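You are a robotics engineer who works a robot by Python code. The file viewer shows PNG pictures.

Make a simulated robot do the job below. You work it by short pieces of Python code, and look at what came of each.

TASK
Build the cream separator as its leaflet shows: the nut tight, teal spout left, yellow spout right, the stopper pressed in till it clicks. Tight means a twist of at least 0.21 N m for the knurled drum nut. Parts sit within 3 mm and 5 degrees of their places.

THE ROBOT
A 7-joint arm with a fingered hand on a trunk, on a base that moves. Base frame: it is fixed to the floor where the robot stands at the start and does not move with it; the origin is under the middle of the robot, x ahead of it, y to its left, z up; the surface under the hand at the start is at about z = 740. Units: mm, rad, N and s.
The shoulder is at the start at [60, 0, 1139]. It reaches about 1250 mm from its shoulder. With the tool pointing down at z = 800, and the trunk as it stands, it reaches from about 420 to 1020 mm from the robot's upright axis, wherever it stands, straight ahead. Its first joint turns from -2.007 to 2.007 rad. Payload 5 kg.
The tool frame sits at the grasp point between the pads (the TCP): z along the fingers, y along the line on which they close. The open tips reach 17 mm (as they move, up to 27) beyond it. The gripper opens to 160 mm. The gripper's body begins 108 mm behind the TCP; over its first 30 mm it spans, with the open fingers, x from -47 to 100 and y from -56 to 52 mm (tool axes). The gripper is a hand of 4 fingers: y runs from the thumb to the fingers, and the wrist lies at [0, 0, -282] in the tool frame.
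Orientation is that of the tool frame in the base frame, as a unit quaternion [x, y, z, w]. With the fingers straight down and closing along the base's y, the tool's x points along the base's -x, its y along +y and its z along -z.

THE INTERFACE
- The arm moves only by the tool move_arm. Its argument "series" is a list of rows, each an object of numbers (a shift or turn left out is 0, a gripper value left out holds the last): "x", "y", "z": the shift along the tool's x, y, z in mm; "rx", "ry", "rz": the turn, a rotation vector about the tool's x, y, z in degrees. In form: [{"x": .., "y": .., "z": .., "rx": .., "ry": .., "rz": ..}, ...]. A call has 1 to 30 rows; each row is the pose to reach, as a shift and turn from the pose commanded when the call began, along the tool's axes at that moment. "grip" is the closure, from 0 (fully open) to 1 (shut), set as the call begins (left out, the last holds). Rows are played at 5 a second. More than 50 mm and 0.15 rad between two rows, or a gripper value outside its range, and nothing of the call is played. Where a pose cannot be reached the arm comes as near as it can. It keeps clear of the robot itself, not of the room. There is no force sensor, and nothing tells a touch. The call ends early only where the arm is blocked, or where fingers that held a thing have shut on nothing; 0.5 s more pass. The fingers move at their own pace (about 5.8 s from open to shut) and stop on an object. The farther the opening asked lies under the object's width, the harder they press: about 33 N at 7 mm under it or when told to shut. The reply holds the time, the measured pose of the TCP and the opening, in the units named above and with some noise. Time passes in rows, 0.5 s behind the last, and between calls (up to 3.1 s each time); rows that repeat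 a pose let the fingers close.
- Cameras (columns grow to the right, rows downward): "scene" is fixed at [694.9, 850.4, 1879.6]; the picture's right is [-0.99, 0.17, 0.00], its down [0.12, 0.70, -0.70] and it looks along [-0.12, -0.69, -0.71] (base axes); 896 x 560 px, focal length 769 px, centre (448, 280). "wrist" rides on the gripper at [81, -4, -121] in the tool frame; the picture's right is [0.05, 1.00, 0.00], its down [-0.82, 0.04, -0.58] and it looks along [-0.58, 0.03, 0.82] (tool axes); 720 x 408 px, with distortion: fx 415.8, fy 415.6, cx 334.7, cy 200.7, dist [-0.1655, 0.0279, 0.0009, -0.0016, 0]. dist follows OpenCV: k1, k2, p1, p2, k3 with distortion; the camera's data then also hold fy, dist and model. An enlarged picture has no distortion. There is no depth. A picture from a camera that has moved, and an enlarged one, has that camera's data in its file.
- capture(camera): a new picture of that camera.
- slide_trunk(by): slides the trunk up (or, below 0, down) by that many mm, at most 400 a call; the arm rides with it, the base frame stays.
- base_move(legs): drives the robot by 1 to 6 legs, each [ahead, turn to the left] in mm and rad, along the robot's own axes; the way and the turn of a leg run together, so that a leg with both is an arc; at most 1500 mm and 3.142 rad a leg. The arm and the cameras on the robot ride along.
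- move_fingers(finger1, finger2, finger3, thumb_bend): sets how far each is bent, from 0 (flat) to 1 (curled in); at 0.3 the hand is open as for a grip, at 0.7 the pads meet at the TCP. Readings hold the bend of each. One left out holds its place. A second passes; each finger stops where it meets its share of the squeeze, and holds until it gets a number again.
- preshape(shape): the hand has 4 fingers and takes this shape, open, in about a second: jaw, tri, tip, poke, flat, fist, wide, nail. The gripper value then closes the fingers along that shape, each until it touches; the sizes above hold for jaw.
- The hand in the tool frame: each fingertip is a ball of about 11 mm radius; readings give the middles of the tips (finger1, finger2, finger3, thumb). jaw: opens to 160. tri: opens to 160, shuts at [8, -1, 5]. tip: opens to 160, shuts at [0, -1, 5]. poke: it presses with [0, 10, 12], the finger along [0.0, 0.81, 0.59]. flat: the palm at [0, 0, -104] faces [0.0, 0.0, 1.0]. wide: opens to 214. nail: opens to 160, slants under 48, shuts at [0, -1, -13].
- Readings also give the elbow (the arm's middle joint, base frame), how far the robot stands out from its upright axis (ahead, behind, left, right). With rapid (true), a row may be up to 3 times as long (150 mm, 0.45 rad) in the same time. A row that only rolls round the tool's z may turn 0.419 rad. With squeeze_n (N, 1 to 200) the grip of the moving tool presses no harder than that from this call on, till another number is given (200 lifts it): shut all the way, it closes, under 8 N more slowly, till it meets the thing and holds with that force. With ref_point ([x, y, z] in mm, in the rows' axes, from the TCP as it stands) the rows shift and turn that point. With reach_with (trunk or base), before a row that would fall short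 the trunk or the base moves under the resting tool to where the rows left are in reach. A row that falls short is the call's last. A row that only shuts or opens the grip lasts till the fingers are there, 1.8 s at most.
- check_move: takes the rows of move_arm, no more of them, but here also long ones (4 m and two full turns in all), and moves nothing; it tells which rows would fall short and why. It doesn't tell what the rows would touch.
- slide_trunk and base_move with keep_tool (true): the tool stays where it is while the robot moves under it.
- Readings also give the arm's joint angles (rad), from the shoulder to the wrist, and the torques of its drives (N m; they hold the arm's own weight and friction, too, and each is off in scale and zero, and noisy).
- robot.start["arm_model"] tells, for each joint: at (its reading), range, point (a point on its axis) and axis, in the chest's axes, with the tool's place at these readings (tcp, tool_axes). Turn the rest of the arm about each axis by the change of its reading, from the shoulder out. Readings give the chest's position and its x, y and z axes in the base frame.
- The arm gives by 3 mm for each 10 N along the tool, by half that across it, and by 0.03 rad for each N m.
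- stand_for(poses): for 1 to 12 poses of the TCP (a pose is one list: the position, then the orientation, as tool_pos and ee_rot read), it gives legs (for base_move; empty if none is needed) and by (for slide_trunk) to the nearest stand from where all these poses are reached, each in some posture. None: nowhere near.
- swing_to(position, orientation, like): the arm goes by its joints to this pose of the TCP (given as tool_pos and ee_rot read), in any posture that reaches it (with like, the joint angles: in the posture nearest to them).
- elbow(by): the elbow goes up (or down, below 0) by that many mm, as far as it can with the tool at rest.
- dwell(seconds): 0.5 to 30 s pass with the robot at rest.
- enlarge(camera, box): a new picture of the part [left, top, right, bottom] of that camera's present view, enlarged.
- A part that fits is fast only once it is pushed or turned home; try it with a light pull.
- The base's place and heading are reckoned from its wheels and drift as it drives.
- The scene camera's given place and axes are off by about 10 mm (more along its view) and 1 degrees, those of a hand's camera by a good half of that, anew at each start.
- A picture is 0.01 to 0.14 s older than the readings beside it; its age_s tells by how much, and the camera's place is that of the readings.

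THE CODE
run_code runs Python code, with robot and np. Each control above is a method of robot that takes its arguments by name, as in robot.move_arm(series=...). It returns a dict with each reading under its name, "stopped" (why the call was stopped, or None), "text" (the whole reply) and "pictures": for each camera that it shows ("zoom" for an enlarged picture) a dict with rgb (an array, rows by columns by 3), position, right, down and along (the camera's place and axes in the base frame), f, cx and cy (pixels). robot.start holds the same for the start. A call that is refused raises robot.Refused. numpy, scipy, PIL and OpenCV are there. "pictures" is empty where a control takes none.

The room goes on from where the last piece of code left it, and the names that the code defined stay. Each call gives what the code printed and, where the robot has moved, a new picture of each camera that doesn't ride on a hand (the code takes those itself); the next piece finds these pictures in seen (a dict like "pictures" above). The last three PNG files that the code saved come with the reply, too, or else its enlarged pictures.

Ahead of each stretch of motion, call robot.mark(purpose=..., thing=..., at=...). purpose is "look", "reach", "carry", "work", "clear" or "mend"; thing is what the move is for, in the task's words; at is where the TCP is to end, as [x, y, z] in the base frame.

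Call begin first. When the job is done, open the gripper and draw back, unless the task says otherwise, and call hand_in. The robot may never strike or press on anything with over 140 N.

Request:
begin()

```text
The code runs in /workdir/runs/start0.
t: 0.0
tool_pos: [450.0, -453.8, 1102.1]
ee_rot: [-0.001, 1.0, -0.001, 0.0]
opening: 159.9
shape: jaw
bend: [0.3, 0.3, 0.3, 0.3]
fingertips: [[29.3, 90.7, 7.1], [0.1, 90.1, 7.3], [-29.7, 90.3, 6.4], [0.0, -91.9, 3.7]]
joint angles: [1.293, 0.34, 0.529, 1.854, -0.202, 1.0, -2.251]
joint torques: [-0.21, -27.56, 4.26, -15.08, 0.18, 0.05, -0.26]
elbow: [135.1, -188.8, 1593.9]
trunk travel left (down, up): [-494.0, 496.0]
robot x, y, heading: [-0.3, 3.4, -0.0]
stands out: [517.0, 310.0, 350.0, 562.0]
chest position: [0.2, -1.3, 1138.4]
chest axes: [[1.0, 0.0, 0.0], [0.0, 1.0, 0.0001], [0.0, -0.0001, 1.0]]
at 0 s; pictures: scene
```

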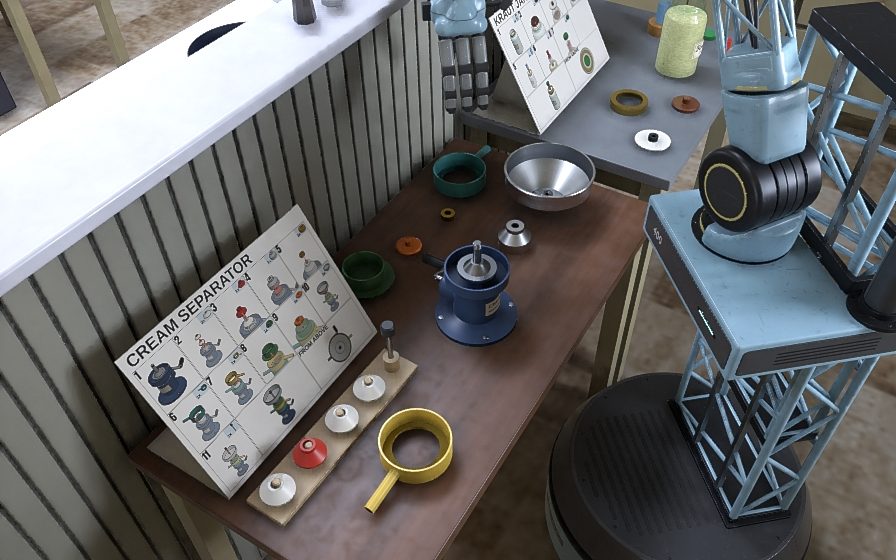

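```python
print(robot.start.keys())
print(robot.start['text'])
print(robot.start['arm_model'])
r=robot.enlarge(camera='scene',box=[105,195,385,505])
z=r['pictures']['zoom'];print({k:(v if k!='rgb' else v.shape) for k,v in z.items()})
s=robot.start['pictures']['scene'];print({k:(v if k!='rgb' else v.shape) for k,v in s.items()})
```

```text
dict_keys(['stopped', 'text', 't', 'tool_pos', 'ee_rot', 'opening', 'shape', 'bend', 'fingertips', 'joint angles', 'joint torques', 'elbow', 'trunk travel left (down, up)', 'robot x, y, heading', 'stands out', 'chest position', 'chest axes', 'pictures', 'arm_model'])
t: 0.0
tool_pos: [450.0, -453.8, 1102.1]
ee_rot: [-0.001, 1.0, -0.001, 0.0]
opening: 159.9
shape: jaw
bend: [0.3, 0.3, 0.3, 0.3]
fingertips: [[29.3, 90.7, 7.1], [0.1, 90.1, 7.3], [-29.7, 90.3, 6.4], [0.0, -91.9, 3.7]]
joint angles: [1.293, 0.34, 0.529, 1.854, -0.202, 1.0, -2.251]
joint torques: [-0.21, -27.56, 4.26, -15.08, 0.18, 0.05, -0.26]
elbow: [135.1, -188.8, 1593.9]
trunk travel left (down, up): [-494.0, 496.0]
robot x, y, heading: [-0.3, 3.4, -0.0]
stands out: [517.0, 310.0, 350.0, 562.0]
chest position: [0.2, -1.3, 1138.4]
chest axes: [[1.0, 0.0, 0.0], [0.0, 1.0, 0.0001], [0.0, -0.0001, 1.0]]
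{'at': [1.29294, 0.33964, 0.52796, 1.85389, -0.20193, 0.9999, -2.25095], 'range': [[-1.95477, 1.95477], [-0.31416, 2.70526], [-2.56563, 2.56563], [0.03491, 2.56563], [-2.86234, 2.86234], [-2.00713, 2.00713], [-3.00197, 3.00197]], 'point': [[60.0, 0.1, -99.9], [60.0, 0.1, 0.1], [73.6, -47.8, 141.3], [136.1, -187.6, 458.4], [244.9, -286.8, 414.4], [449.9, -452.9, 245.3], [449.9, -453.0, 175.3]], 'axis': [[0.0, -0.0001, -1.0], [0.9617, 0.2742, 0.0], [0.0913, -0.3202, 0.9429], [0.7004, 0.6937, 0.1678], [0.6541, -0.53, -0.5396], [0.629, 0.7774, -0.0011], [0.0, -0.0014, -1.0]], 'slides': [False, False, False, False, False, False, False], 'tcp': [449.9, -453.3, -36.4], 'tool_axes': [[-1.0, 0.0, 0.0], [0.0, 1.0, -0.0014], [0.0, -0.0014, -1.0]]}
{'position': array([ 694.9,  850.4, 1879.6]), 'right': array([-0.9854,  0.1704,  0.    ]), 'down': array([ 0.1212,  0.7012, -0.7026]), 'along': array([-0.1197, -0.6923, -0.7116]), 'f': 1389.7, 'cx': 809.3, 'cy': 153.5, 'age_s': 0.107, 'rgb': (560, 896, 3)}
{'position': array([ 694.9,  850.4, 1879.6]), 'right': array([-0.9854,  0.1704,  0.    ]), 'down': array([ 0.1212,  0.7012, -0.7026]), 'along': array([-0.1197, -0.6923, -0.7116]), 'f': 769.3, 'cx': 448.0, 'cy': 280.0, 'age_s': 0.107, 'rgb': (560, 896, 3)}
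at 0 s; pictures: 002_zoom.png
```

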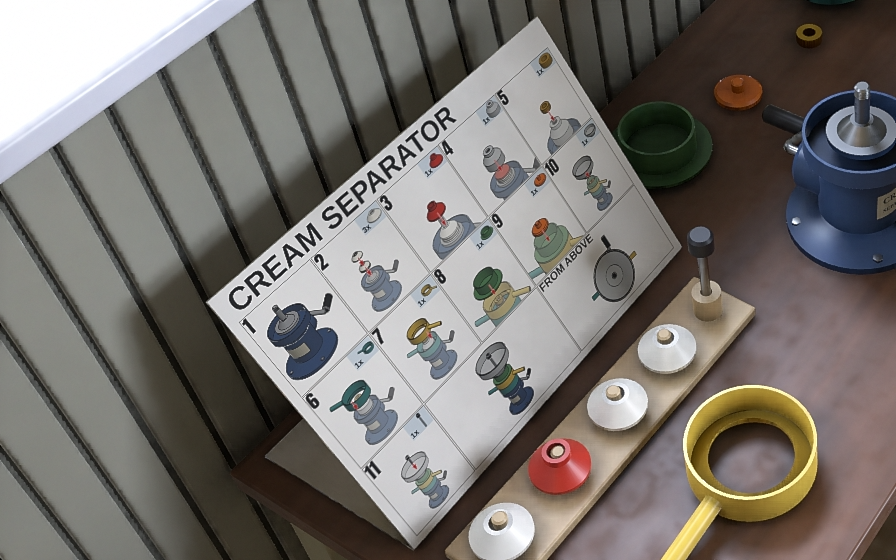

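```python
import cv2
from PIL import Image
def zoom(box,cam='scene'):
    return robot.enlarge(camera=cam,box=box)['pictures']['zoom']
def ray(p,u,v):
    d=np.array(p['along'])+np.array(p['right'])*(u-p['cx'])/p['f']+np.array(p['down'])*(v-p['cy'])/p.get('fy',p['f'])
    return np.array(p['position']),d/np.linalg.norm(d)
def hit(p,u,v,z):
    o,d=ray(p,u,v);return o+d*(z-o[2])/d[2]
def proj(p,X):
    X=np.asarray(X,float)-p['position'];w=X@p['along']
    return np.stack([p['cx']+p['f']*(X@p['right'])/w,p['cy']+p.get('fy',p['f'])*(X@p['down'])/w],-1)
S=robot.start['pictures']['scene']
# mosaic at 6x
def mosaic(box,k=6):
    l,t,r_,b=box
    out=np.zeros(((b-t)*k,(r_-l)*k,3),np.uint8)
    w,h=896/k,560/k
    for y in np.arange(t,b,h-4):
        for x in np.arange(l,r_,w-4):
            x0=min(x,896-w);y0=min(y,560-h)
            p=zoom([x0,y0,x0+w,y0+h])
            s=p['f']/S['f']
            # out px -> zoom px
            M=np.array([[s/k,0,(l-S['cx'])*s+p['cx']],[0,s/k,(t-S['cy'])*s+p['cy']]])
            im=cv2.warpAffine(p['rgb'],M,out.shape[1::-1],flags=cv2.WARP_INVERSE_MAP|cv2.INTER_LINEAR)
            m=cv2.warpAffine(np.full((560,896),255,np.uint8),M,out.shape[1::-1],flags=cv2.WARP_INVERSE_MAP|cv2.INTER_LINEAR)==255
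            out[m]=im[m]
    return out
mo=mosaic([105,195,385,505])
src=(np.array([[115,361],[298,205],[377,332],[229,498]])-[105,195])*6
H=cv2.getPerspectiveTransform(np.float32(src),np.float32([[0,0],[1800,0],[1800,1300],[0,1300]]))
lf=cv2.warpPerspective(mo,H,(1800,1300),flags=cv2.INTER_CUBIC)
Image.fromarray(lf).save('leaflet.png')
Image.fromarray(mo).save('mo.png')
```

```text
at 0 s; pictures: leaflet.png, mo.png
```

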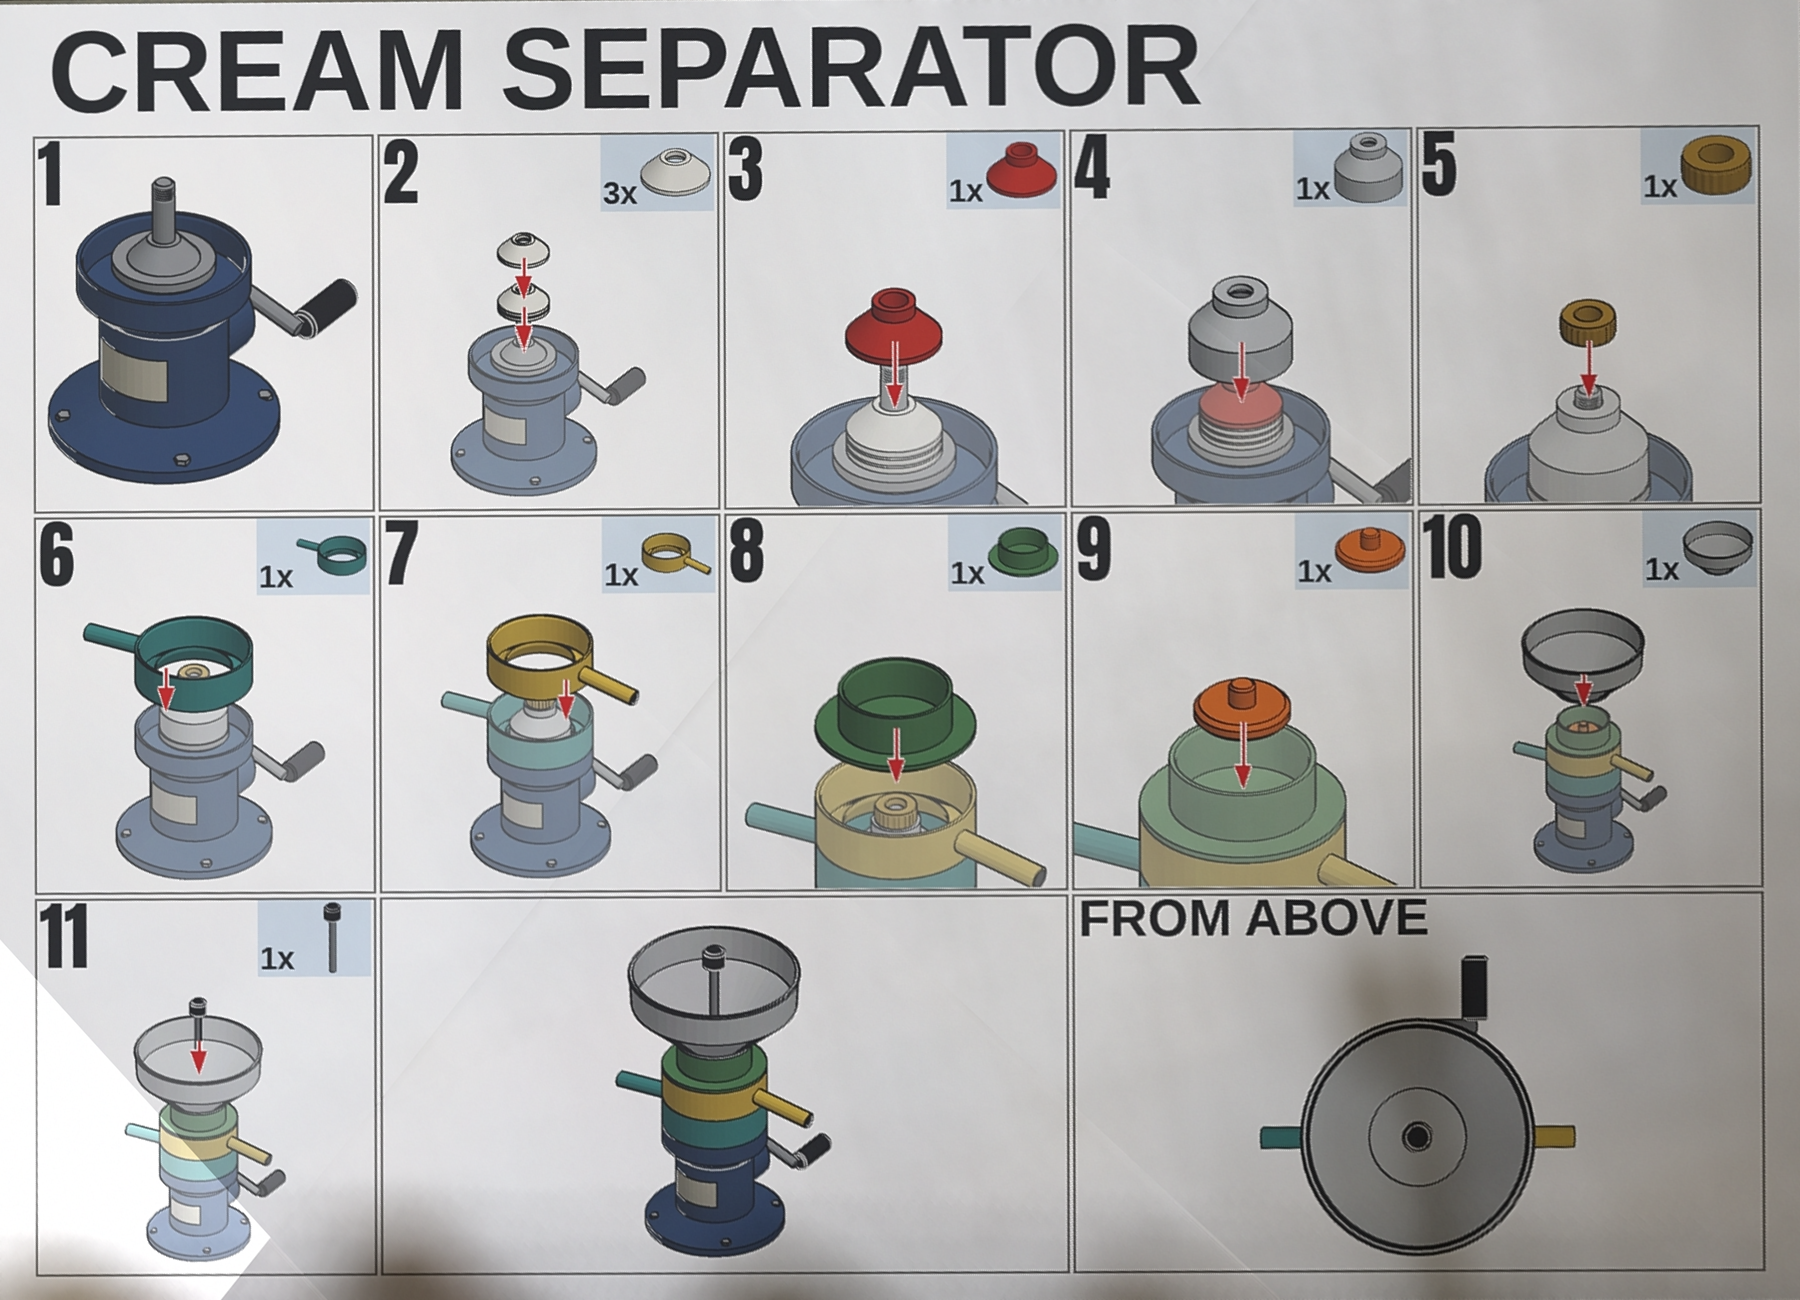

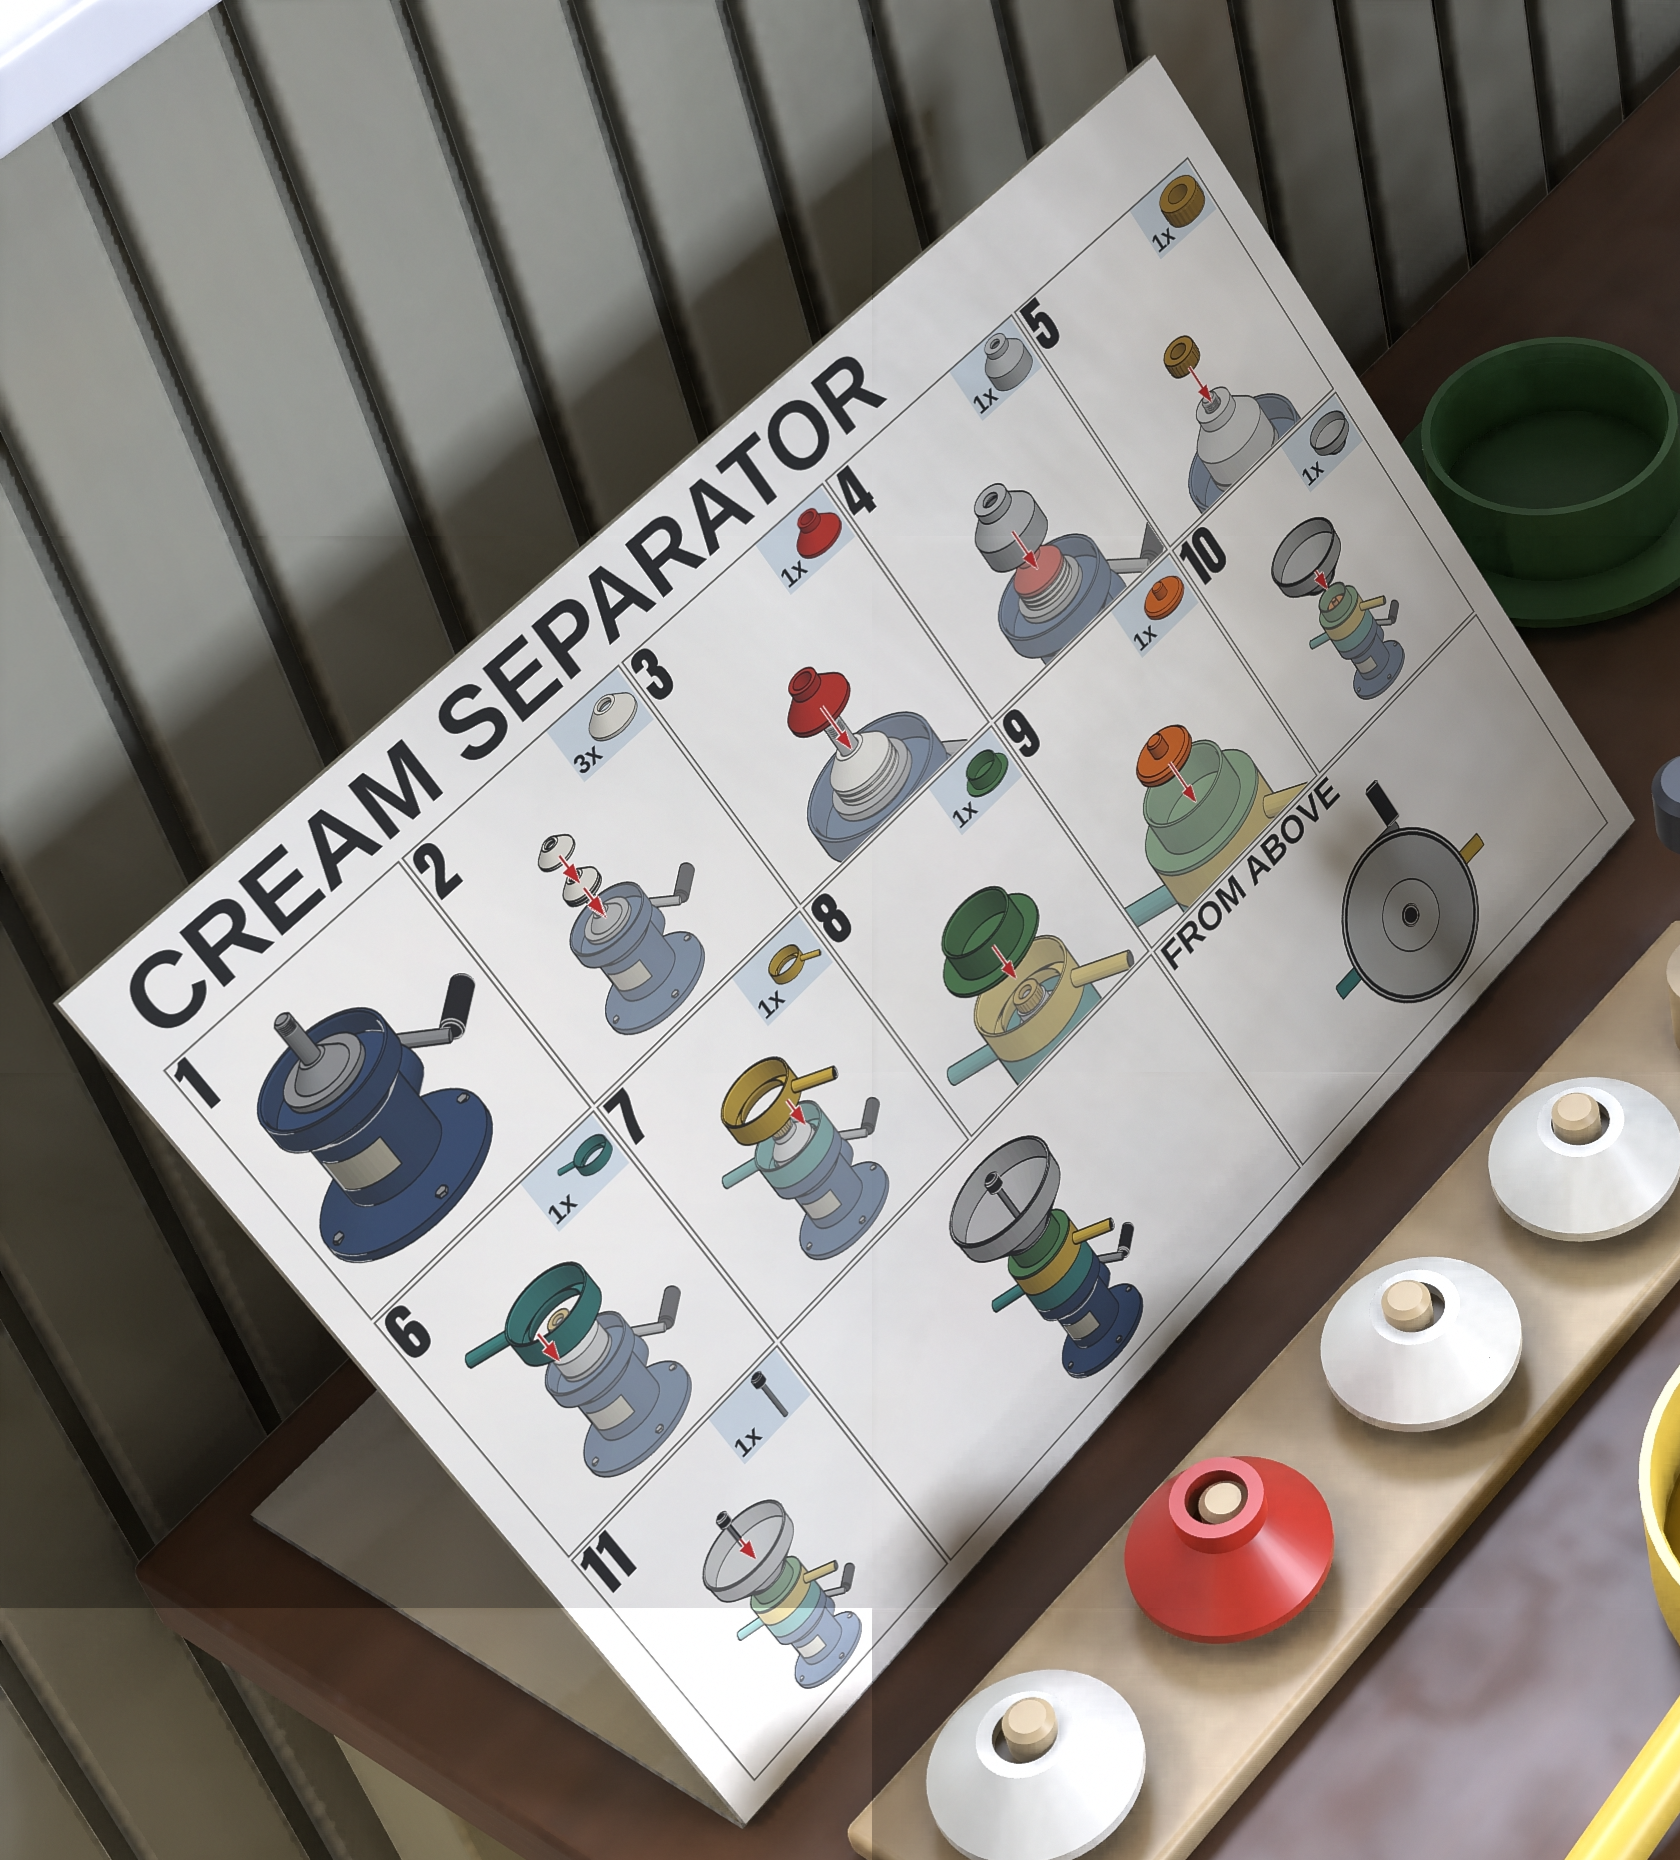

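```python
m1=mosaic([330,130,610,360]);Image.fromarray(m1).save('m1.png')
m2=mosaic([235,305,475,535]);Image.fromarray(m2).save('m2.png')
r=robot.capture(camera='wrist');W0=r['pictures']['wrist'];print({k:(v if k!='rgb' else v.shape) for k,v in W0.items()});print(r['text'])
Image.fromarray(W0['rgb']).save('w.png')
```

```text
{'position': array([ 369.6, -456.9, 1224.2]), 'right': array([-5.140e-02,  9.987e-01,  6.000e-04]), 'down': array([0.8159, 0.0417, 0.5767]), 'along': array([ 0.576 ,  0.0301, -0.8169]), 'f': 415.8, 'cx': 334.7, 'cy': 200.7, 'fy': 415.6, 'dist': array([-0.1655,  0.0279,  0.0009, -0.0016,  0.    ]), 'model': 'radial', 'age_s': 0.037, 'rgb': (408, 720, 3)}
taken
at 0 s; pictures: m1.png, m2.png, w.png
```

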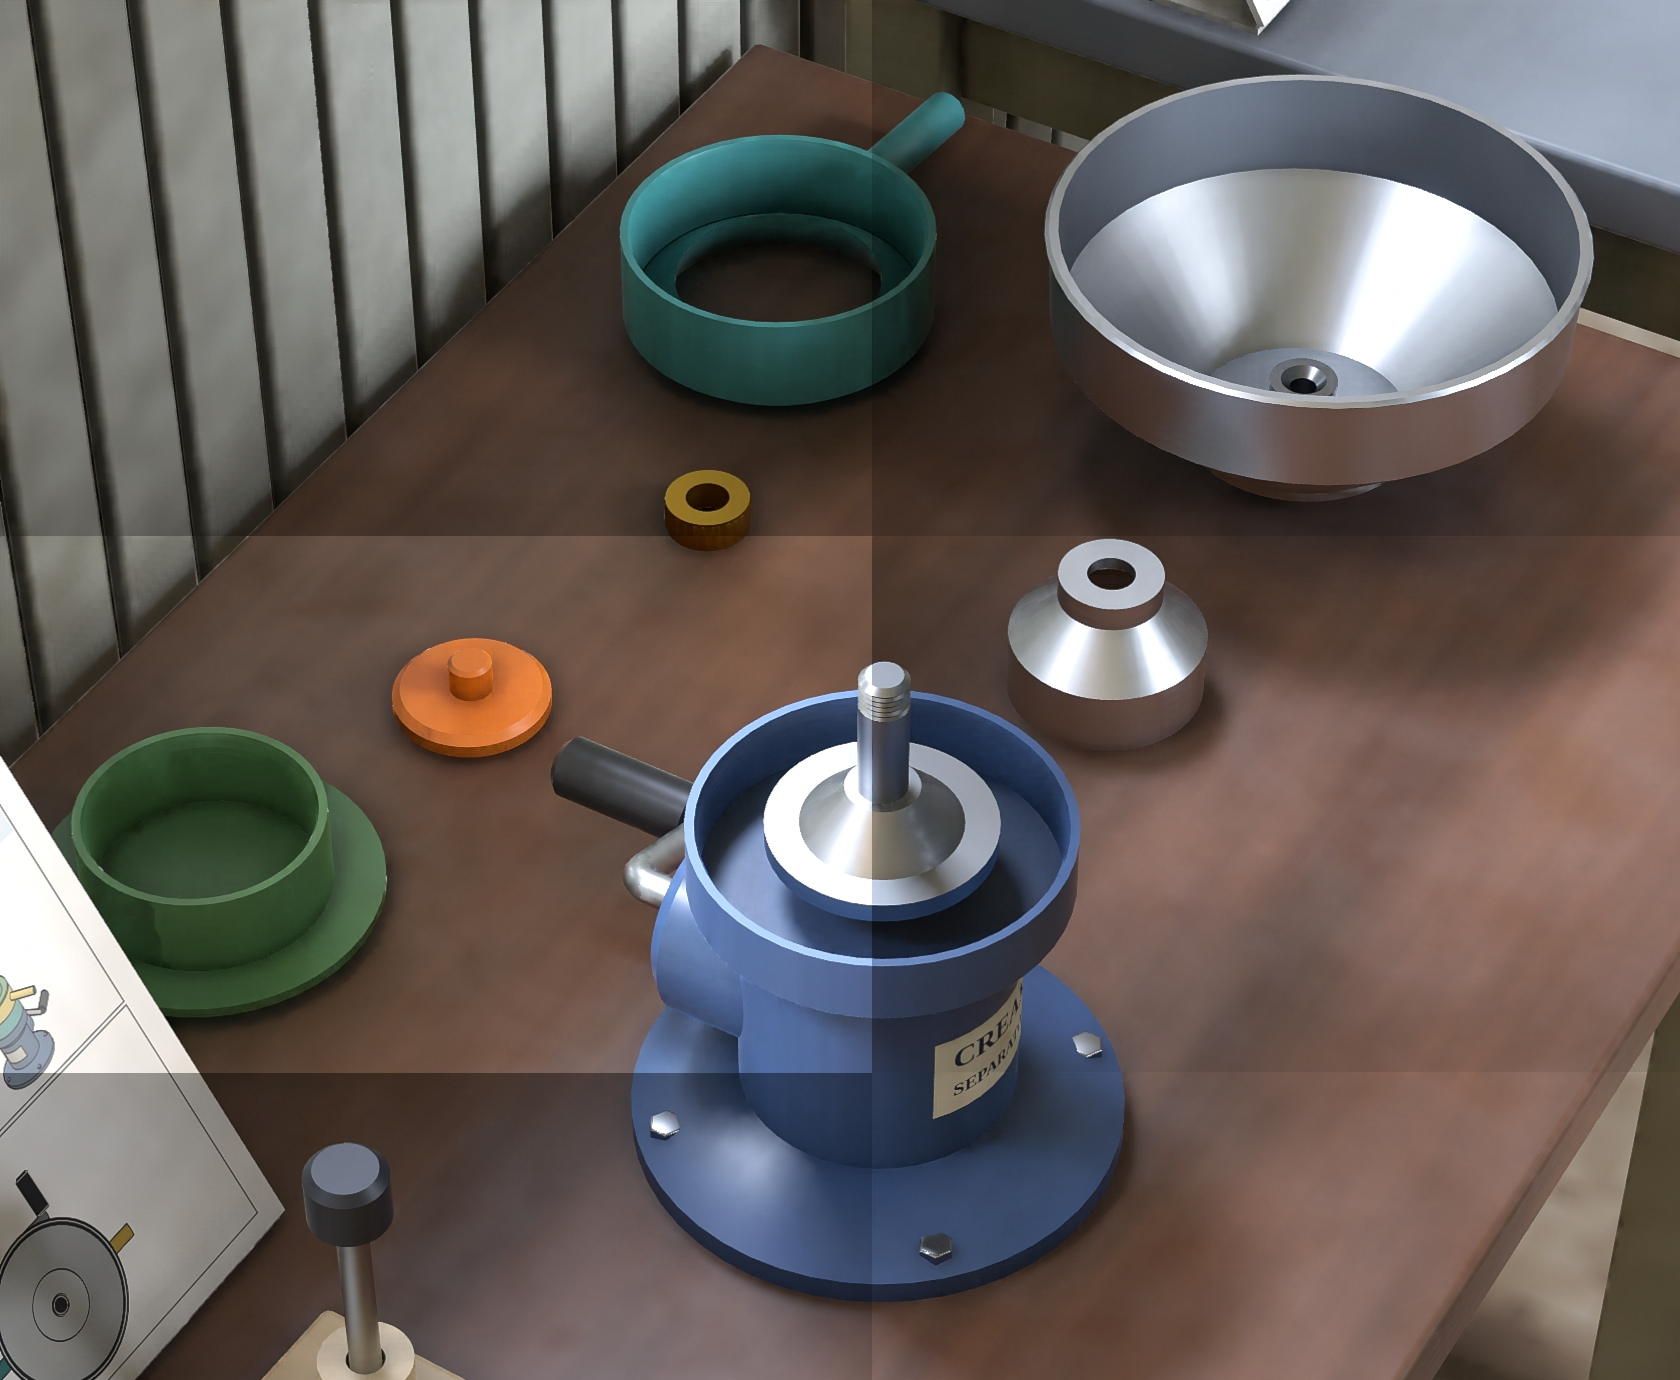

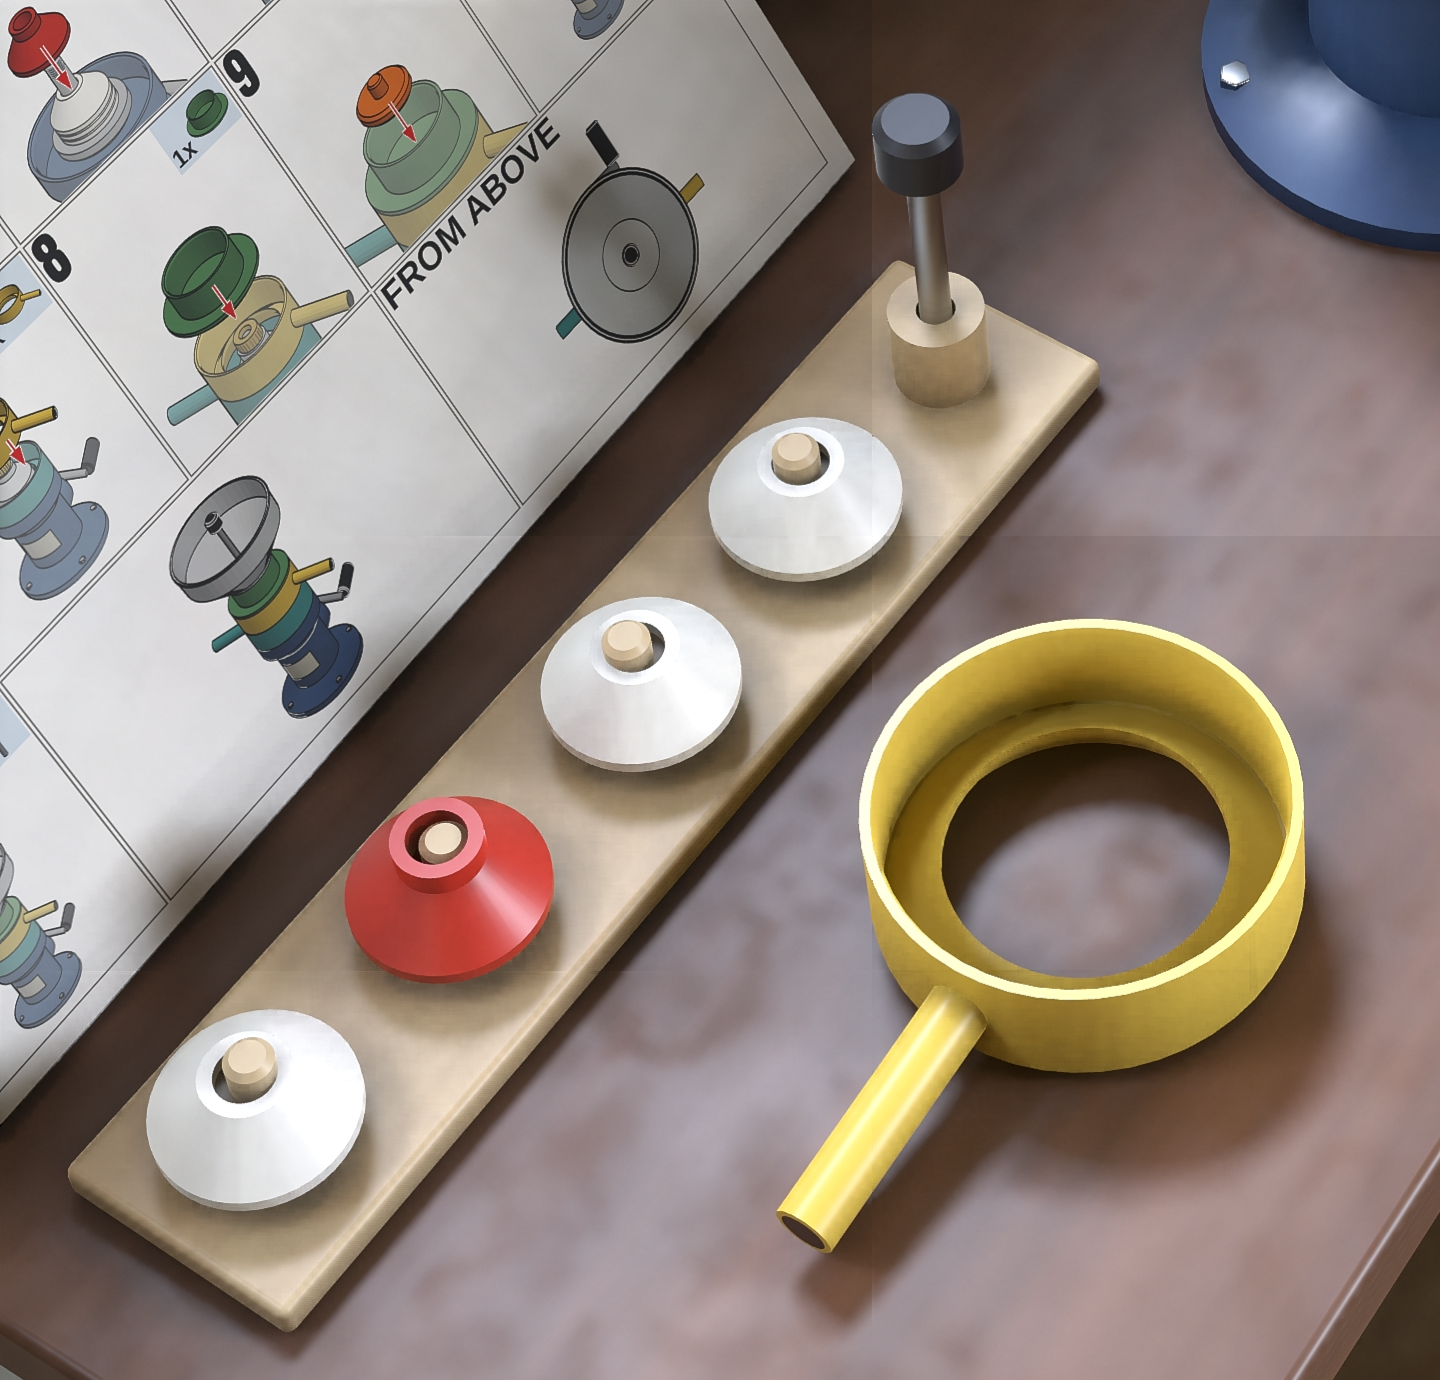

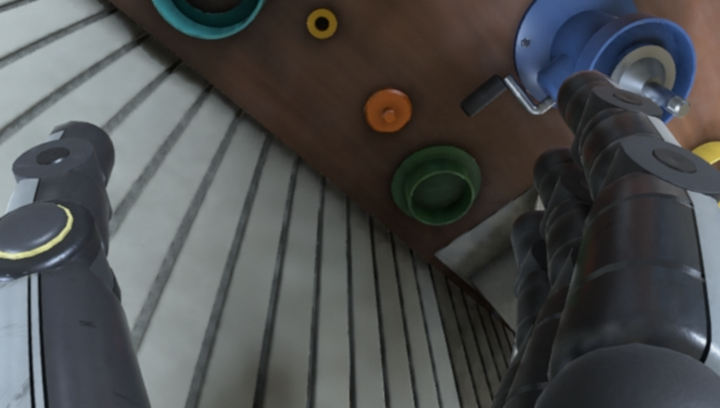

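```python
np.set_printoptions(precision=2,suppress=True,linewidth=160)
def M1(u,v):return (330+u/6,130+v/6)
def M2(u,v):return (235+u/6,305+v/6)
for n,uv,z in [('tab far corner',M1(757,43),740),('tab near-left',(128,457),740),('tab far right',(645,200),740),('tab front',(440,560),740),
 ('base foot',M1(878,1098),748),('nut',M1(708,497),754),('teal',M1(779,300),740),('bowl',M1(1300,440),740),('hood',M1(1106,683),740),('float',M1(472,700),742),('green',M1(215,890),742),
 ('stop',M2(940,370),750),('w1',M2(805,497),760),('w2',M2(641,682),760),('red',M2(449,888),760),('w3',M2(256,1108),760),('yel',M2(1087,880),740),
 ('leaf bl',(229,498),740),('leaf br',(377,332),740),('leaf back',(147,448),740)]:
    P=hit(S,*uv,z);print(n,P, (P-S['position'])@S['along']/S['f']/6)
zw=zoom([480,0,720,136],'wrist');zw2=zoom([280,0,520,240],'wrist')
print({k:(v if k!='rgb' else v.shape) for k,v in zw.items()})
zh=zoom([400,0,580,120])
```

```text
tab far corner [ 395.54 -758.9   740.  ] 0.4248220739190651
tab near-left [1109.99   64.99  740.  ] 0.28272366107114366
tab far right [   8.43 -437.41  740.  ] 0.38664232739888965
tab front [617.92 333.38 740.  ] 0.25522865816374607
base foot [ 464.85 -150.31  748.  ] 0.33051201806424096
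nut [ 469.38 -453.95  754.  ] 0.3750105709395546
teal [ 418.19 -584.18  740.  ] 0.39802958305568686
bowl [ 236.34 -464.59  740.  ] 0.3848084942316608
hood [ 341.61 -342.95  740.  ] 0.363833372949113
float [ 570.36 -371.1   742.  ] 0.3618158887409737
green [ 671.33 -290.31  742.  ] 0.3470799289536048
stop [646.49 -43.54 750.  ] 0.3094787654366375
w1 [692.5    5.29 760.  ] 0.2994194815489543
w2 [745.84  63.14 760.  ] 0.28936117849682064
red [803.74 122.69 760.  ] 0.2789276771422149
w3 [857.94 182.27 760.  ] 0.26858515865126575
yel [626.82 137.96 740.  ] 0.28430781313643955
leaf bl [939.12 172.04 740.  ] 0.2710986728480174
leaf br [ 664.03 -141.38  740.  ] 0.32524060161611024
leaf back [1080.     52.26  740.  ] 0.28540996056399526
{'position': array([ 369.6, -456.9, 1224.2]), 'right': array([-0.05,  1.  ,  0.  ]), 'down': array([0.82, 0.04, 0.58]), 'along': array([ 0.58,  0.03, -0.82]), 'f': 881.5, 'cx': -316.7, 'cy': 546.2, 'age_s': 0.037, 'rgb': (411, 720, 3)}
at 0 s; pictures: 024_zoom.png, 025_zoom.png, 026_zoom.png
```

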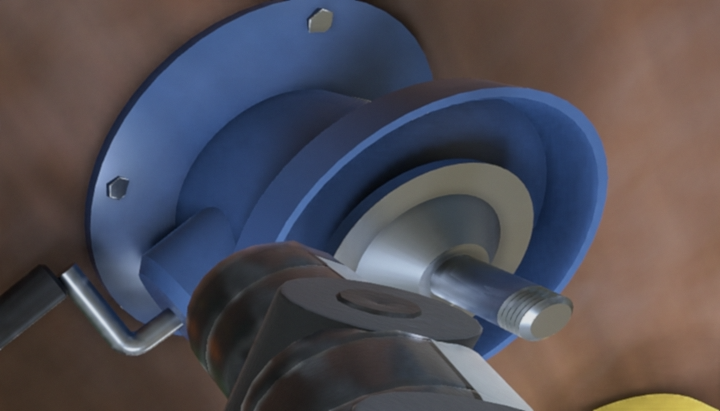

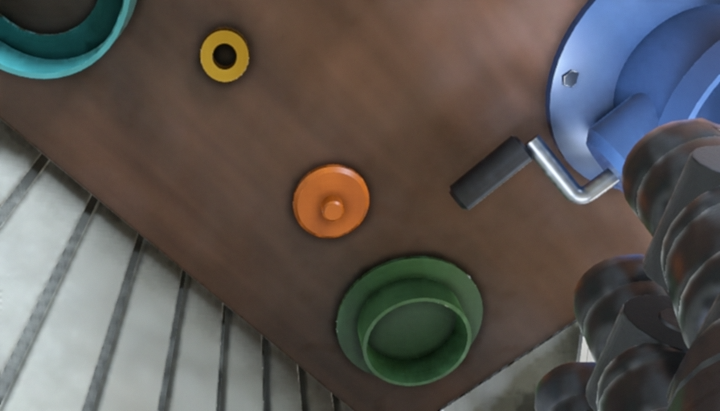

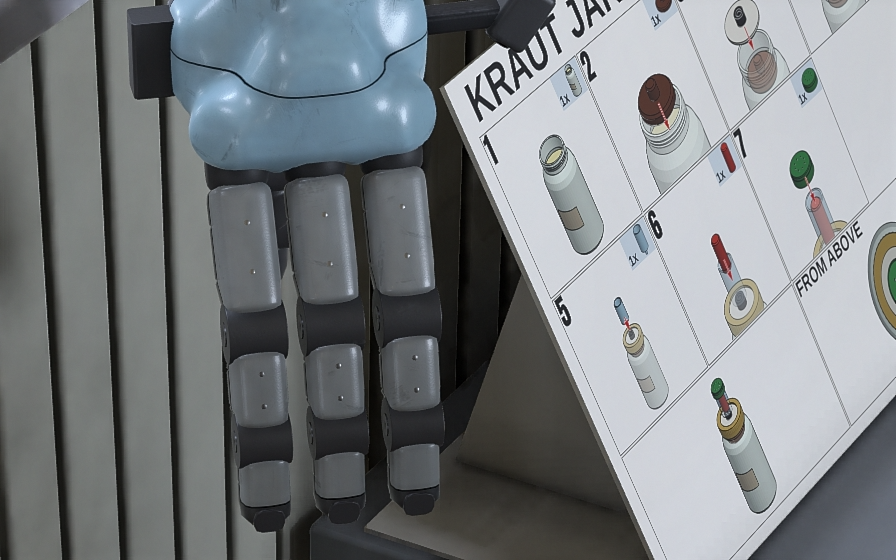

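```python
import time
from scipy.spatial.transform import Rotation as Rot
from scipy.optimize import least_squares
from scipy.ndimage import map_coordinates, gaussian_filter
t0=time.time()
np.set_printoptions(precision=4,suppress=True,linewidth=160)
for i in range(6):
    r=robot.capture(camera='wrist');p=r['pictures']['wrist'];print(p['position'],p['right'],p['along'],p['age_s'])
print(r.keys(), time.time()-t0)
# counter height, assuming its edge near the wall plane
A=np.array([.756,-.655,0])
for uv in [(0,283),(200,139),(400,0),(0,297),(410,8),(115,361),(298,205)]:
    o,d=ray(S,*uv)
    print(uv,[ (a,(o+d*(a-o@A)/(d@A)).round()) for a in (700,760,800)])
```

```text
[ 369.6 -456.9 1224.2] [-0.0514  0.9987  0.0006] [ 0.576   0.0301 -0.8169] 0.037
[ 369.6 -456.9 1224.2] [-0.0514  0.9987  0.0006] [ 0.576   0.0301 -0.8169] 0.037
[ 369.6 -456.9 1224.2] [-0.0514  0.9987  0.0006] [ 0.576   0.0301 -0.8169] 0.037
[ 369.6 -456.9 1224.2] [-0.0514  0.9987  0.0006] [ 0.576   0.0301 -0.8169] 0.037
[ 369.6 -456.9 1224.2] [-0.0514  0.9987  0.0006] [ 0.576   0.0301 -0.8169] 0.037
[ 369.6 -456.9 1224.2] [-0.0514  0.9987  0.0006] [ 0.576   0.0301 -0.8169] 0.037
dict_keys(['stopped', 'text', 'taken', 'pictures']) 3.316882371902466
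(0, 283) [(700, array([1082.,  180., 1272.])), (760, array([1113.,  125., 1222.])), (800, array([1134.,   88., 1189.]))]
(200, 139) [(700, array([ 877.,  -57., 1276.])), (760, array([ 892., -131., 1227.])), (800, array([ 902., -181., 1194.]))]
(400, 0) [(700, array([ 559., -424., 1273.])), (760, array([ 548., -528., 1224.])), (800, array([ 540., -598., 1191.]))]
(0, 297) [(700, array([1086.,  185., 1256.])), (760, array([1119.,  131., 1205.])), (800, array([1140.,   94., 1171.]))]
(410, 8) [(700, array([ 539., -446., 1246.])), (760, array([ 526., -553., 1195.])), (800, array([ 518., -624., 1160.]))]
(115, 361) [(700, array([1031.,  122., 1053.])), (760, array([1059.,   62.,  985.])), (800, array([1077.,   22.,  940.]))]
(298, 205) [(700, array([ 773., -176., 1048.])), (760, array([ 780., -260.,  980.])), (800, array([ 784., -316.,  934.]))]
at 0 s; pictures: none, as the robot has not moved
```

```python
np.set_printoptions(precision=2,suppress=True,linewidth=170)
def camR(p):
    R=np.stack([p['right'],p['down'],p['along']],1);u,_,v=np.linalg.svd(R);return u@v
CAL={'scene':np.zeros(6),'wrist':np.zeros(6)}
def campose(p,d=None):
    if d is None:d=CAL[p['cam']]+p.get('extra',0)
    R=camR(p);return np.array(p['position'])+R@d[:3],R@Rot.from_rotvec(d[3:]/1000).as_matrix()
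def cproj(p,X,d=None):
    o,R=campose(p,d);Y=(np.asarray(X,float)-o)@R
    x,y=Y[...,0]/Y[...,2],Y[...,1]/Y[...,2]
    if 'dist' in p:
        k1,k2,p1,p2,_=p['dist'];r2=x*x+y*y;k=1+k1*r2+k2*r2*r2
        x,y=x*k+2*p1*x*y+p2*(r2+2*x*x),y*k+p1*(r2+2*y*y)+2*p2*x*y
    return np.stack([p['cx']+p['f']*x,p['cy']+p.get('fy',p['f'])*y],-1)
def cray(p,uv,d=None):
    o,R=campose(p,d);uv=np.asarray(uv,float)
    v=np.stack([(uv[...,0]-p['cx'])/p['f'],(uv[...,1]-p['cy'])/p['f'],np.ones(uv.shape[:-1])],-1)
    return o,v@R.T
def chit(p,uv,z,d=None):
    o,v=cray(p,uv,d);return o+v*((z-o[2])/v[...,2])[...,None]
def zoom(box,cam='scene'):
    p=dict(robot.enlarge(camera=cam,box=[float(b) for b in box])['pictures']['zoom']);p['cam']=cam;return p
def cap(cam):
    p=dict(robot.capture(camera=cam)['pictures'][cam]);p['cam']=cam;return p
S=dict(S);S['cam']='scene'
def zoom_at(cam,X,rad,full=None):
    if full is None: full=S if cam=='scene' else cap('wrist')
    o,R=campose(full);X=np.asarray(X,float)
    pts=cproj(full,np.array([X+rad*(R[:,0]*a+R[:,1]*b) for a,b in [(1,0),(-1,0),(0,1),(0,-1)]]))
    h,w=full['rgb'].shape[:2]
    l,t=np.maximum(pts.min(0),0);r_,b=np.minimum(pts.max(0),[w,h])
    return zoom([l,t,r_,b],cam)
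def basis(n):
    n=np.asarray(n,float);n=n/np.linalg.norm(n);a=np.array([1.,0,0])-n*n[0];a/=np.linalg.norm(a);return a,np.cross(n,a),n
def circ(c,r,th,n=(0,0,1)):
    a,b,_=basis(n);return np.asarray(c,float)+r*(np.cos(th)[:,None]*a+np.sin(th)[:,None]*b)
def cres(p,uv,c,r,n=(0,0,1),d=None):
    # signed pixel distance of image points from the projected circle
    o,R=campose(p,d);n=np.asarray(n,float);n=n/np.linalg.norm(n);c=np.asarray(c,float)
    v=np.stack([(uv[:,0]-p['cx'])/p['f'],(uv[:,1]-p['cy'])/p['f'],np.ones(len(uv))],-1)@R.T
    vn=v@n;t=((c-o)@n)/vn;q=o+v*t[:,None]-c;rho=np.linalg.norm(q,axis=1);e=q/rho[:,None]
    g=(e-n*((e*v).sum(1)/vn)[:,None])*t[:,None]/p['f']
    return (rho-r)/np.hypot(g@R[:,0],g@R[:,1])
def edges(p,c,r,w,n=(0,0,1),arc=None,N=120,pol=0,sig=1.0,thr=1.0):
    if p.get('_s')!=sig: p['_g']=gaussian_filter(p['rgb'].astype(np.float32),(sig,sig,0));p['_s']=sig
    if arc is None: th=np.linspace(0,2*np.pi,N,endpoint=False)
    else:
        o,_=campose(p);az=np.arctan2(o[1]-c[1],o[0]-c[0])
        th=np.concatenate([az+np.radians(np.arange(a,b,360/N)) for a,b in arc])
    P=cproj(p,circ(c,r,th,n));T=cproj(p,circ(c,r,th+1e-3,n))-P;T/=np.linalg.norm(T,axis=1)[:,None]
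    Nn=np.stack([T[:,1],-T[:,0]],1);Nn*=np.sign(((P-cproj(p,c))*Nn).sum(1))[:,None]
    h,wd=p['rgb'].shape[:2];ok=(P[:,0]>w+2)&(P[:,0]<wd-w-2)&(P[:,1]>w+2)&(P[:,1]<h-w-2);P,Nn,T=P[ok],Nn[ok],T[ok]
    if len(P)==0:return np.zeros((0,2))
    s=np.arange(-w-.5,w+.51,.25);val=0
    for k in (-2,0,2):
        Q=P[:,None]+Nn[:,None]*s[None,:,None]+k*T[:,None]-.5
        val=val+np.stack([map_coordinates(p['_g'][...,ch],[Q[...,1],Q[...,0]],order=1,mode='nearest') for ch in range(3)],-1)/3
    dv=val[:,4:]-val[:,:-4];s=s[2:-2];g=np.linalg.norm(dv,axis=2)
    if pol: g=g*(np.sign(dv.sum(2))==pol)
    i=(g*np.exp(-.5*(s/(1.2*w))**2)).argmax(1);k=np.arange(len(i));ok=(i>0)&(i<len(s)-1)&(g[k,i]>thr)
    m=np.abs(s[None]-s[i][:,None])<=1.6*sig;ww=np.clip(g-.7*g[k,i][:,None],0,None)*m
    so=(ww*s).sum(1)/(ww.sum(1)+1e-9)
    return (P+Nn*so[:,None])[ok]
def fitc(p,c,r,ws=(5,3,2),fixr=False,n=(0,0,1),tol=1.0,**kw):
    c=np.array(c,float)
    for w in ws:
        uv=edges(p,c,r,w,n=n,**kw)
        if len(uv)<6:return c,r,uv[:0],9
        f=lambda x:np.r_[cres(p,uv,[x[0],x[1],c[2]],r if fixr else x[2],n),.05*(x-[c[0],c[1],r])]
        x=least_squares(f,[c[0],c[1],r],loss='soft_l1',f_scale=.5).x
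        x=least_squares(f,x,loss='cauchy',f_scale=.5).x;e=f(x)[:-3]
        c=np.array([x[0],x[1],c[2]]);r=r if fixr else x[2]
    ok=np.abs(e)<tol
    return c,r,uv[ok],e[ok].std()
def draw(p,pts=(),circs=(),name=None):
    im=p['rgb'].copy()
    for cc in circs:
        P=cproj(p,circ(cc[0],cc[1],np.linspace(0,2*np.pi,90),cc[2] if len(cc)>2 else (0,0,1)))-.5
        cv2.polylines(im,[np.int32(P*16)],True,(255,0,255),1,cv2.LINE_AA,4)
    for uv in pts:
        for q in uv: cv2.circle(im,tuple(int(a) for a in (q-.5)*16),18,(0,255,0),-1,cv2.LINE_AA,4)
    if name: Image.fromarray(im).save(name)
    return im
def sheet(ims,name,cols=2,w=None):
    w=w or max(i.shape[1] for i in ims);ims=[cv2.resize(i,(w,int(i.shape[0]*w/i.shape[1])),interpolation=cv2.INTER_AREA if i.shape[1]>w else cv2.INTER_LINEAR) for i in ims]
    h=max(i.shape[0] for i in ims);rows=-(-len(ims)//cols);o=np.zeros((rows*h,cols*w,3),np.uint8)
    for k,i in enumerate(ims):o[k//cols*h:k//cols*h+i.shape[0],k%cols*w:(k%cols+1)*w]=i
    Image.fromarray(o).save(name)
def tri(obs):
    A_=np.zeros((3,3));b=np.zeros(3);L=[]
    for p,uv in obs:
        o,v=cray(p,uv);v=v/np.linalg.norm(v);M=np.eye(3)-np.outer(v,v);A_+=M;b+=M@o;L.append((M,o))
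    X=np.linalg.solve(A_,b);return X,np.array([np.linalg.norm(M@(X-o)) for M,o in L])
zw=dict(zw,cam='wrist');zw2=dict(zw2,cam='wrist')
print('spindle',tri([(S,M1(884.5,674)),(zw,(551,320))]))
print('bolt back',tri([(S,M1(1087,1043)),(zw,(321,20))]))
print('nut',tri([(S,M1(707.5,497)),(zw2,(224.5,56))]))
print('float',tri([(S,M1(470,662)),(zw2,(333,210))]))
print('green',tri([(S,M1(200,814)),(zw2,(417,343))]))
print(chit(zw,(321,20),750),chit(zw,(117,187),750),chit(S,M1(1087,1043),750),chit(S,M1(936,1245),750),chit(S,M1(665,1124),750))
```

```text
spindle (array([ 465.79, -155.15,  933.7 ]), array([1.03, 1.03]))
bolt back (array([ 391.28, -160.23,  750.73]), array([0.59, 0.59]))
nut (array([ 467.52, -465.61,  743.98]), array([0.02, 0.02]))
float (array([ 570.13, -379.07,  753.72]), array([0.61, 0.61]))
green (array([ 674.65, -297.2 ,  773.75]), array([1.43, 1.43]))
[ 390.74 -159.62  750.  ] [ 467.99 -229.42  750.  ] [ 391.67 -160.96  750.  ] [459.37 -83.14 750.  ] [ 536.38 -149.19  750.  ]
at 0 s; pictures: none, as the robot has not moved
```

```python
# name: object, z guess, mosaic fn, centre px, half width px, arc
G={
'h_rim':('house',868,M1,(882.5,825),197.5,None),
'h_rimi':('house',868,M1,(883,825),187,None),
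'h_plate':('house',870,M1,(882,822),118,[(-160,160)]),
'h_cone':('house',870,M1,(882,821),83,[(-130,130)]),
'h_top':('house',934,M1,(884.5,674),17.5,None),
'h_foot':('house',744,M1,(878,1104),247,[(-75,75)]),
'nut_o':('nut',746,M1,(707.5,497),42.5,None),
'nut_i':('nut',746,M1,(707.5,497),21.5,None),
'hood_o':('hood',785,M1,(1111.5,573.5),53.5,None),
'hood_i':('hood',785,M1,(1111.5,573.5),24.5,None),
'hood_s':('hood',758,M1,(1108,634),100,[(-100,100)]),
'float_k':('float',755,M1,(470,661),18,None),
'float_t':('float',743,M1,(471,687),72,[(-120,120)]),
'green_o':('green',773,M1,(200,814),128,None),
'green_i':('green',773,M1,(200,814),119,None),
'teal_o':('teal',768,M1,(778.5,229),158,None),
'teal_i':('teal',768,M1,(778.5,229),150,None),
'bowl_o':('bowl',825,M1,(1319,235),273,None),
'bowl_i':('bowl',825,M1,(1319,235),261,None),
'yel_o':('yel',775,M2,(1082,804),222,None),
'yel_i':('yel',775,M2,(1082,804),211,None),
'stop_t':('stop',858,M2,(916,119),34,None),
'sock_t':('sock',775,M2,(936,308),49,[(-130,130)]),
'w1_r':('w1',755,M2,(805.5,495),96.5,[(90,270)]),
'w2_r':('w2',755,M2,(641.5,680),100,[(90,270)]),
'w3_r':('w3',755,M2,(256,1106),108,[(90,270)]),
'red_r':('red',755,M2,(449,885),104,[(90,150),(220,270)]),
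'red_o':('red',783,M2,(436,837),47,None),
'red_i':('red',783,M2,(436,837),32,None),
'w1_i':('w1',772,M2,(800.5,461),29.5,[(-110,110)]),
'w2_i':('w2',772,M2,(634,646),30.5,[(-70,130)]),
'w3_i':('w3',772,M2,(245,1075),33,[(-130,70)]),
}
SZ={};OBS=[];ims=[]
RAD={'house':130,'nut':30,'hood':50,'float':40,'green':70,'teal':80,'bowl':110,'yel':75,'stop':70,'sock':40,'w1':40,'w2':40,'w3':40,'red':40}
first={}
for n,(ob,z,Mf,c,hw,arc) in G.items():
    C=chit(S,Mf(*c),z);r=hw/6*((C-S['position'])@S['along'])/S['f']
    if ob not in SZ: SZ[ob]=zoom_at('scene',C-[0,0,55 if ob=='house' else 10],RAD[ob]*(.9 if ob=='house' else 1))
    C,r,uv,e=fitc(SZ[ob],C,r,arc=arc,ws=(3,2,2));first[n]=(C,r,uv);print(n,C,round(r,2),len(uv),round(e,2))
def crop(im,pts,m=30):
    P=np.concatenate(pts);c=(P.min(0)+P.max(0))/2;h=(P.max(0)-P.min(0)).max()/2+m
    return cv2.resize(cv2.getRectSubPix(im,(int(2*h),int(2*h)),tuple(c)),(440,440),interpolation=cv2.INTER_CUBIC)
for ob,p in SZ.items():
    pts=[first[n][2] for n in G if G[n][0]==ob];ims.append(crop(draw(p,pts),pts))
sheet(ims,'fit.png',4)
```

```text
h_rim [ 465.31 -157.82  868.  ] 62.06 100 0.59
h_rimi [ 465.19 -157.73  868.  ] 58.83 94 0.59
h_plate [ 465.55 -156.68  870.  ] 37.03 107 0.41
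h_cone [ 465.56 -156.67  870.  ] 25.91 87 0.31
h_top [ 466.94 -154.84  934.  ] 6.01 120 0.15
h_foot [ 464.89 -146.12  744.  ] 79.39 30 0.36
nut_o [ 467.95 -463.05  746.  ] 15.99 119 0.59
nut_i [ 467.96 -463.1   746.  ] 8.31 120 0.32
hood_o [ 340.28 -351.72  785.  ] 19.06 120 0.55
hood_i [ 340.26 -351.75  785.  ] 8.73 120 0.25
hood_s [ 340.4  -350.59  758.  ] 36.12 57 0.47
float_k [ 569.8  -378.59  755.  ] 6.5 99 0.37
float_t [ 569.76 -377.63  743.  ] 26.01 67 0.55
green_o [ 673.64 -296.62  773.  ] 43.86 82 0.61
green_i [ 673.63 -296.56  773.  ] 40.77 89 0.62
teal_o [ 416.91 -593.67  768.  ] 62.5 58 0.61
teal_i [ 416.91 -593.7   768.  ] 59.35 77 0.63
bowl_o [ 233.34 -482.46  825.  ] 102.9 74 0.58
bowl_i [ 231.4  -481.61  825.  ] 98.2 86 0.44
yel_o [626.8  135.05 775.  ] 62.09 97 0.63
yel_i [626.71 135.02 775.  ] 58.91 96 0.56
stop_t [647.06 -52.13 858.  ] 10.06 120 0.22
sock_t [646.11 -47.58 775.  ] 14.95 87 0.46
w1_r [692.08   0.67 755.  ] 29.15 58 0.4
w2_r [745.88  58.72 755.  ] 29.08 58 0.39
w3_r [858.68 178.47 755.  ] 29.1 60 0.33
red_r [804.18 118.29 755.  ] 29.0 35 0.35
red_o [804.19 120.87 783.  ] 12.96 119 0.33
red_i [804.19 120.87 783.  ] 8.7 120 0.19
w1_i [692.51   1.06 772.  ] 8.77 74 0.16
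w2_i [746.33  59.09 772.  ] 8.82 65 0.2
w3_i [858.94 178.8  772.  ] 8.71 67 0.19
at 0 s; pictures: fit.png
```

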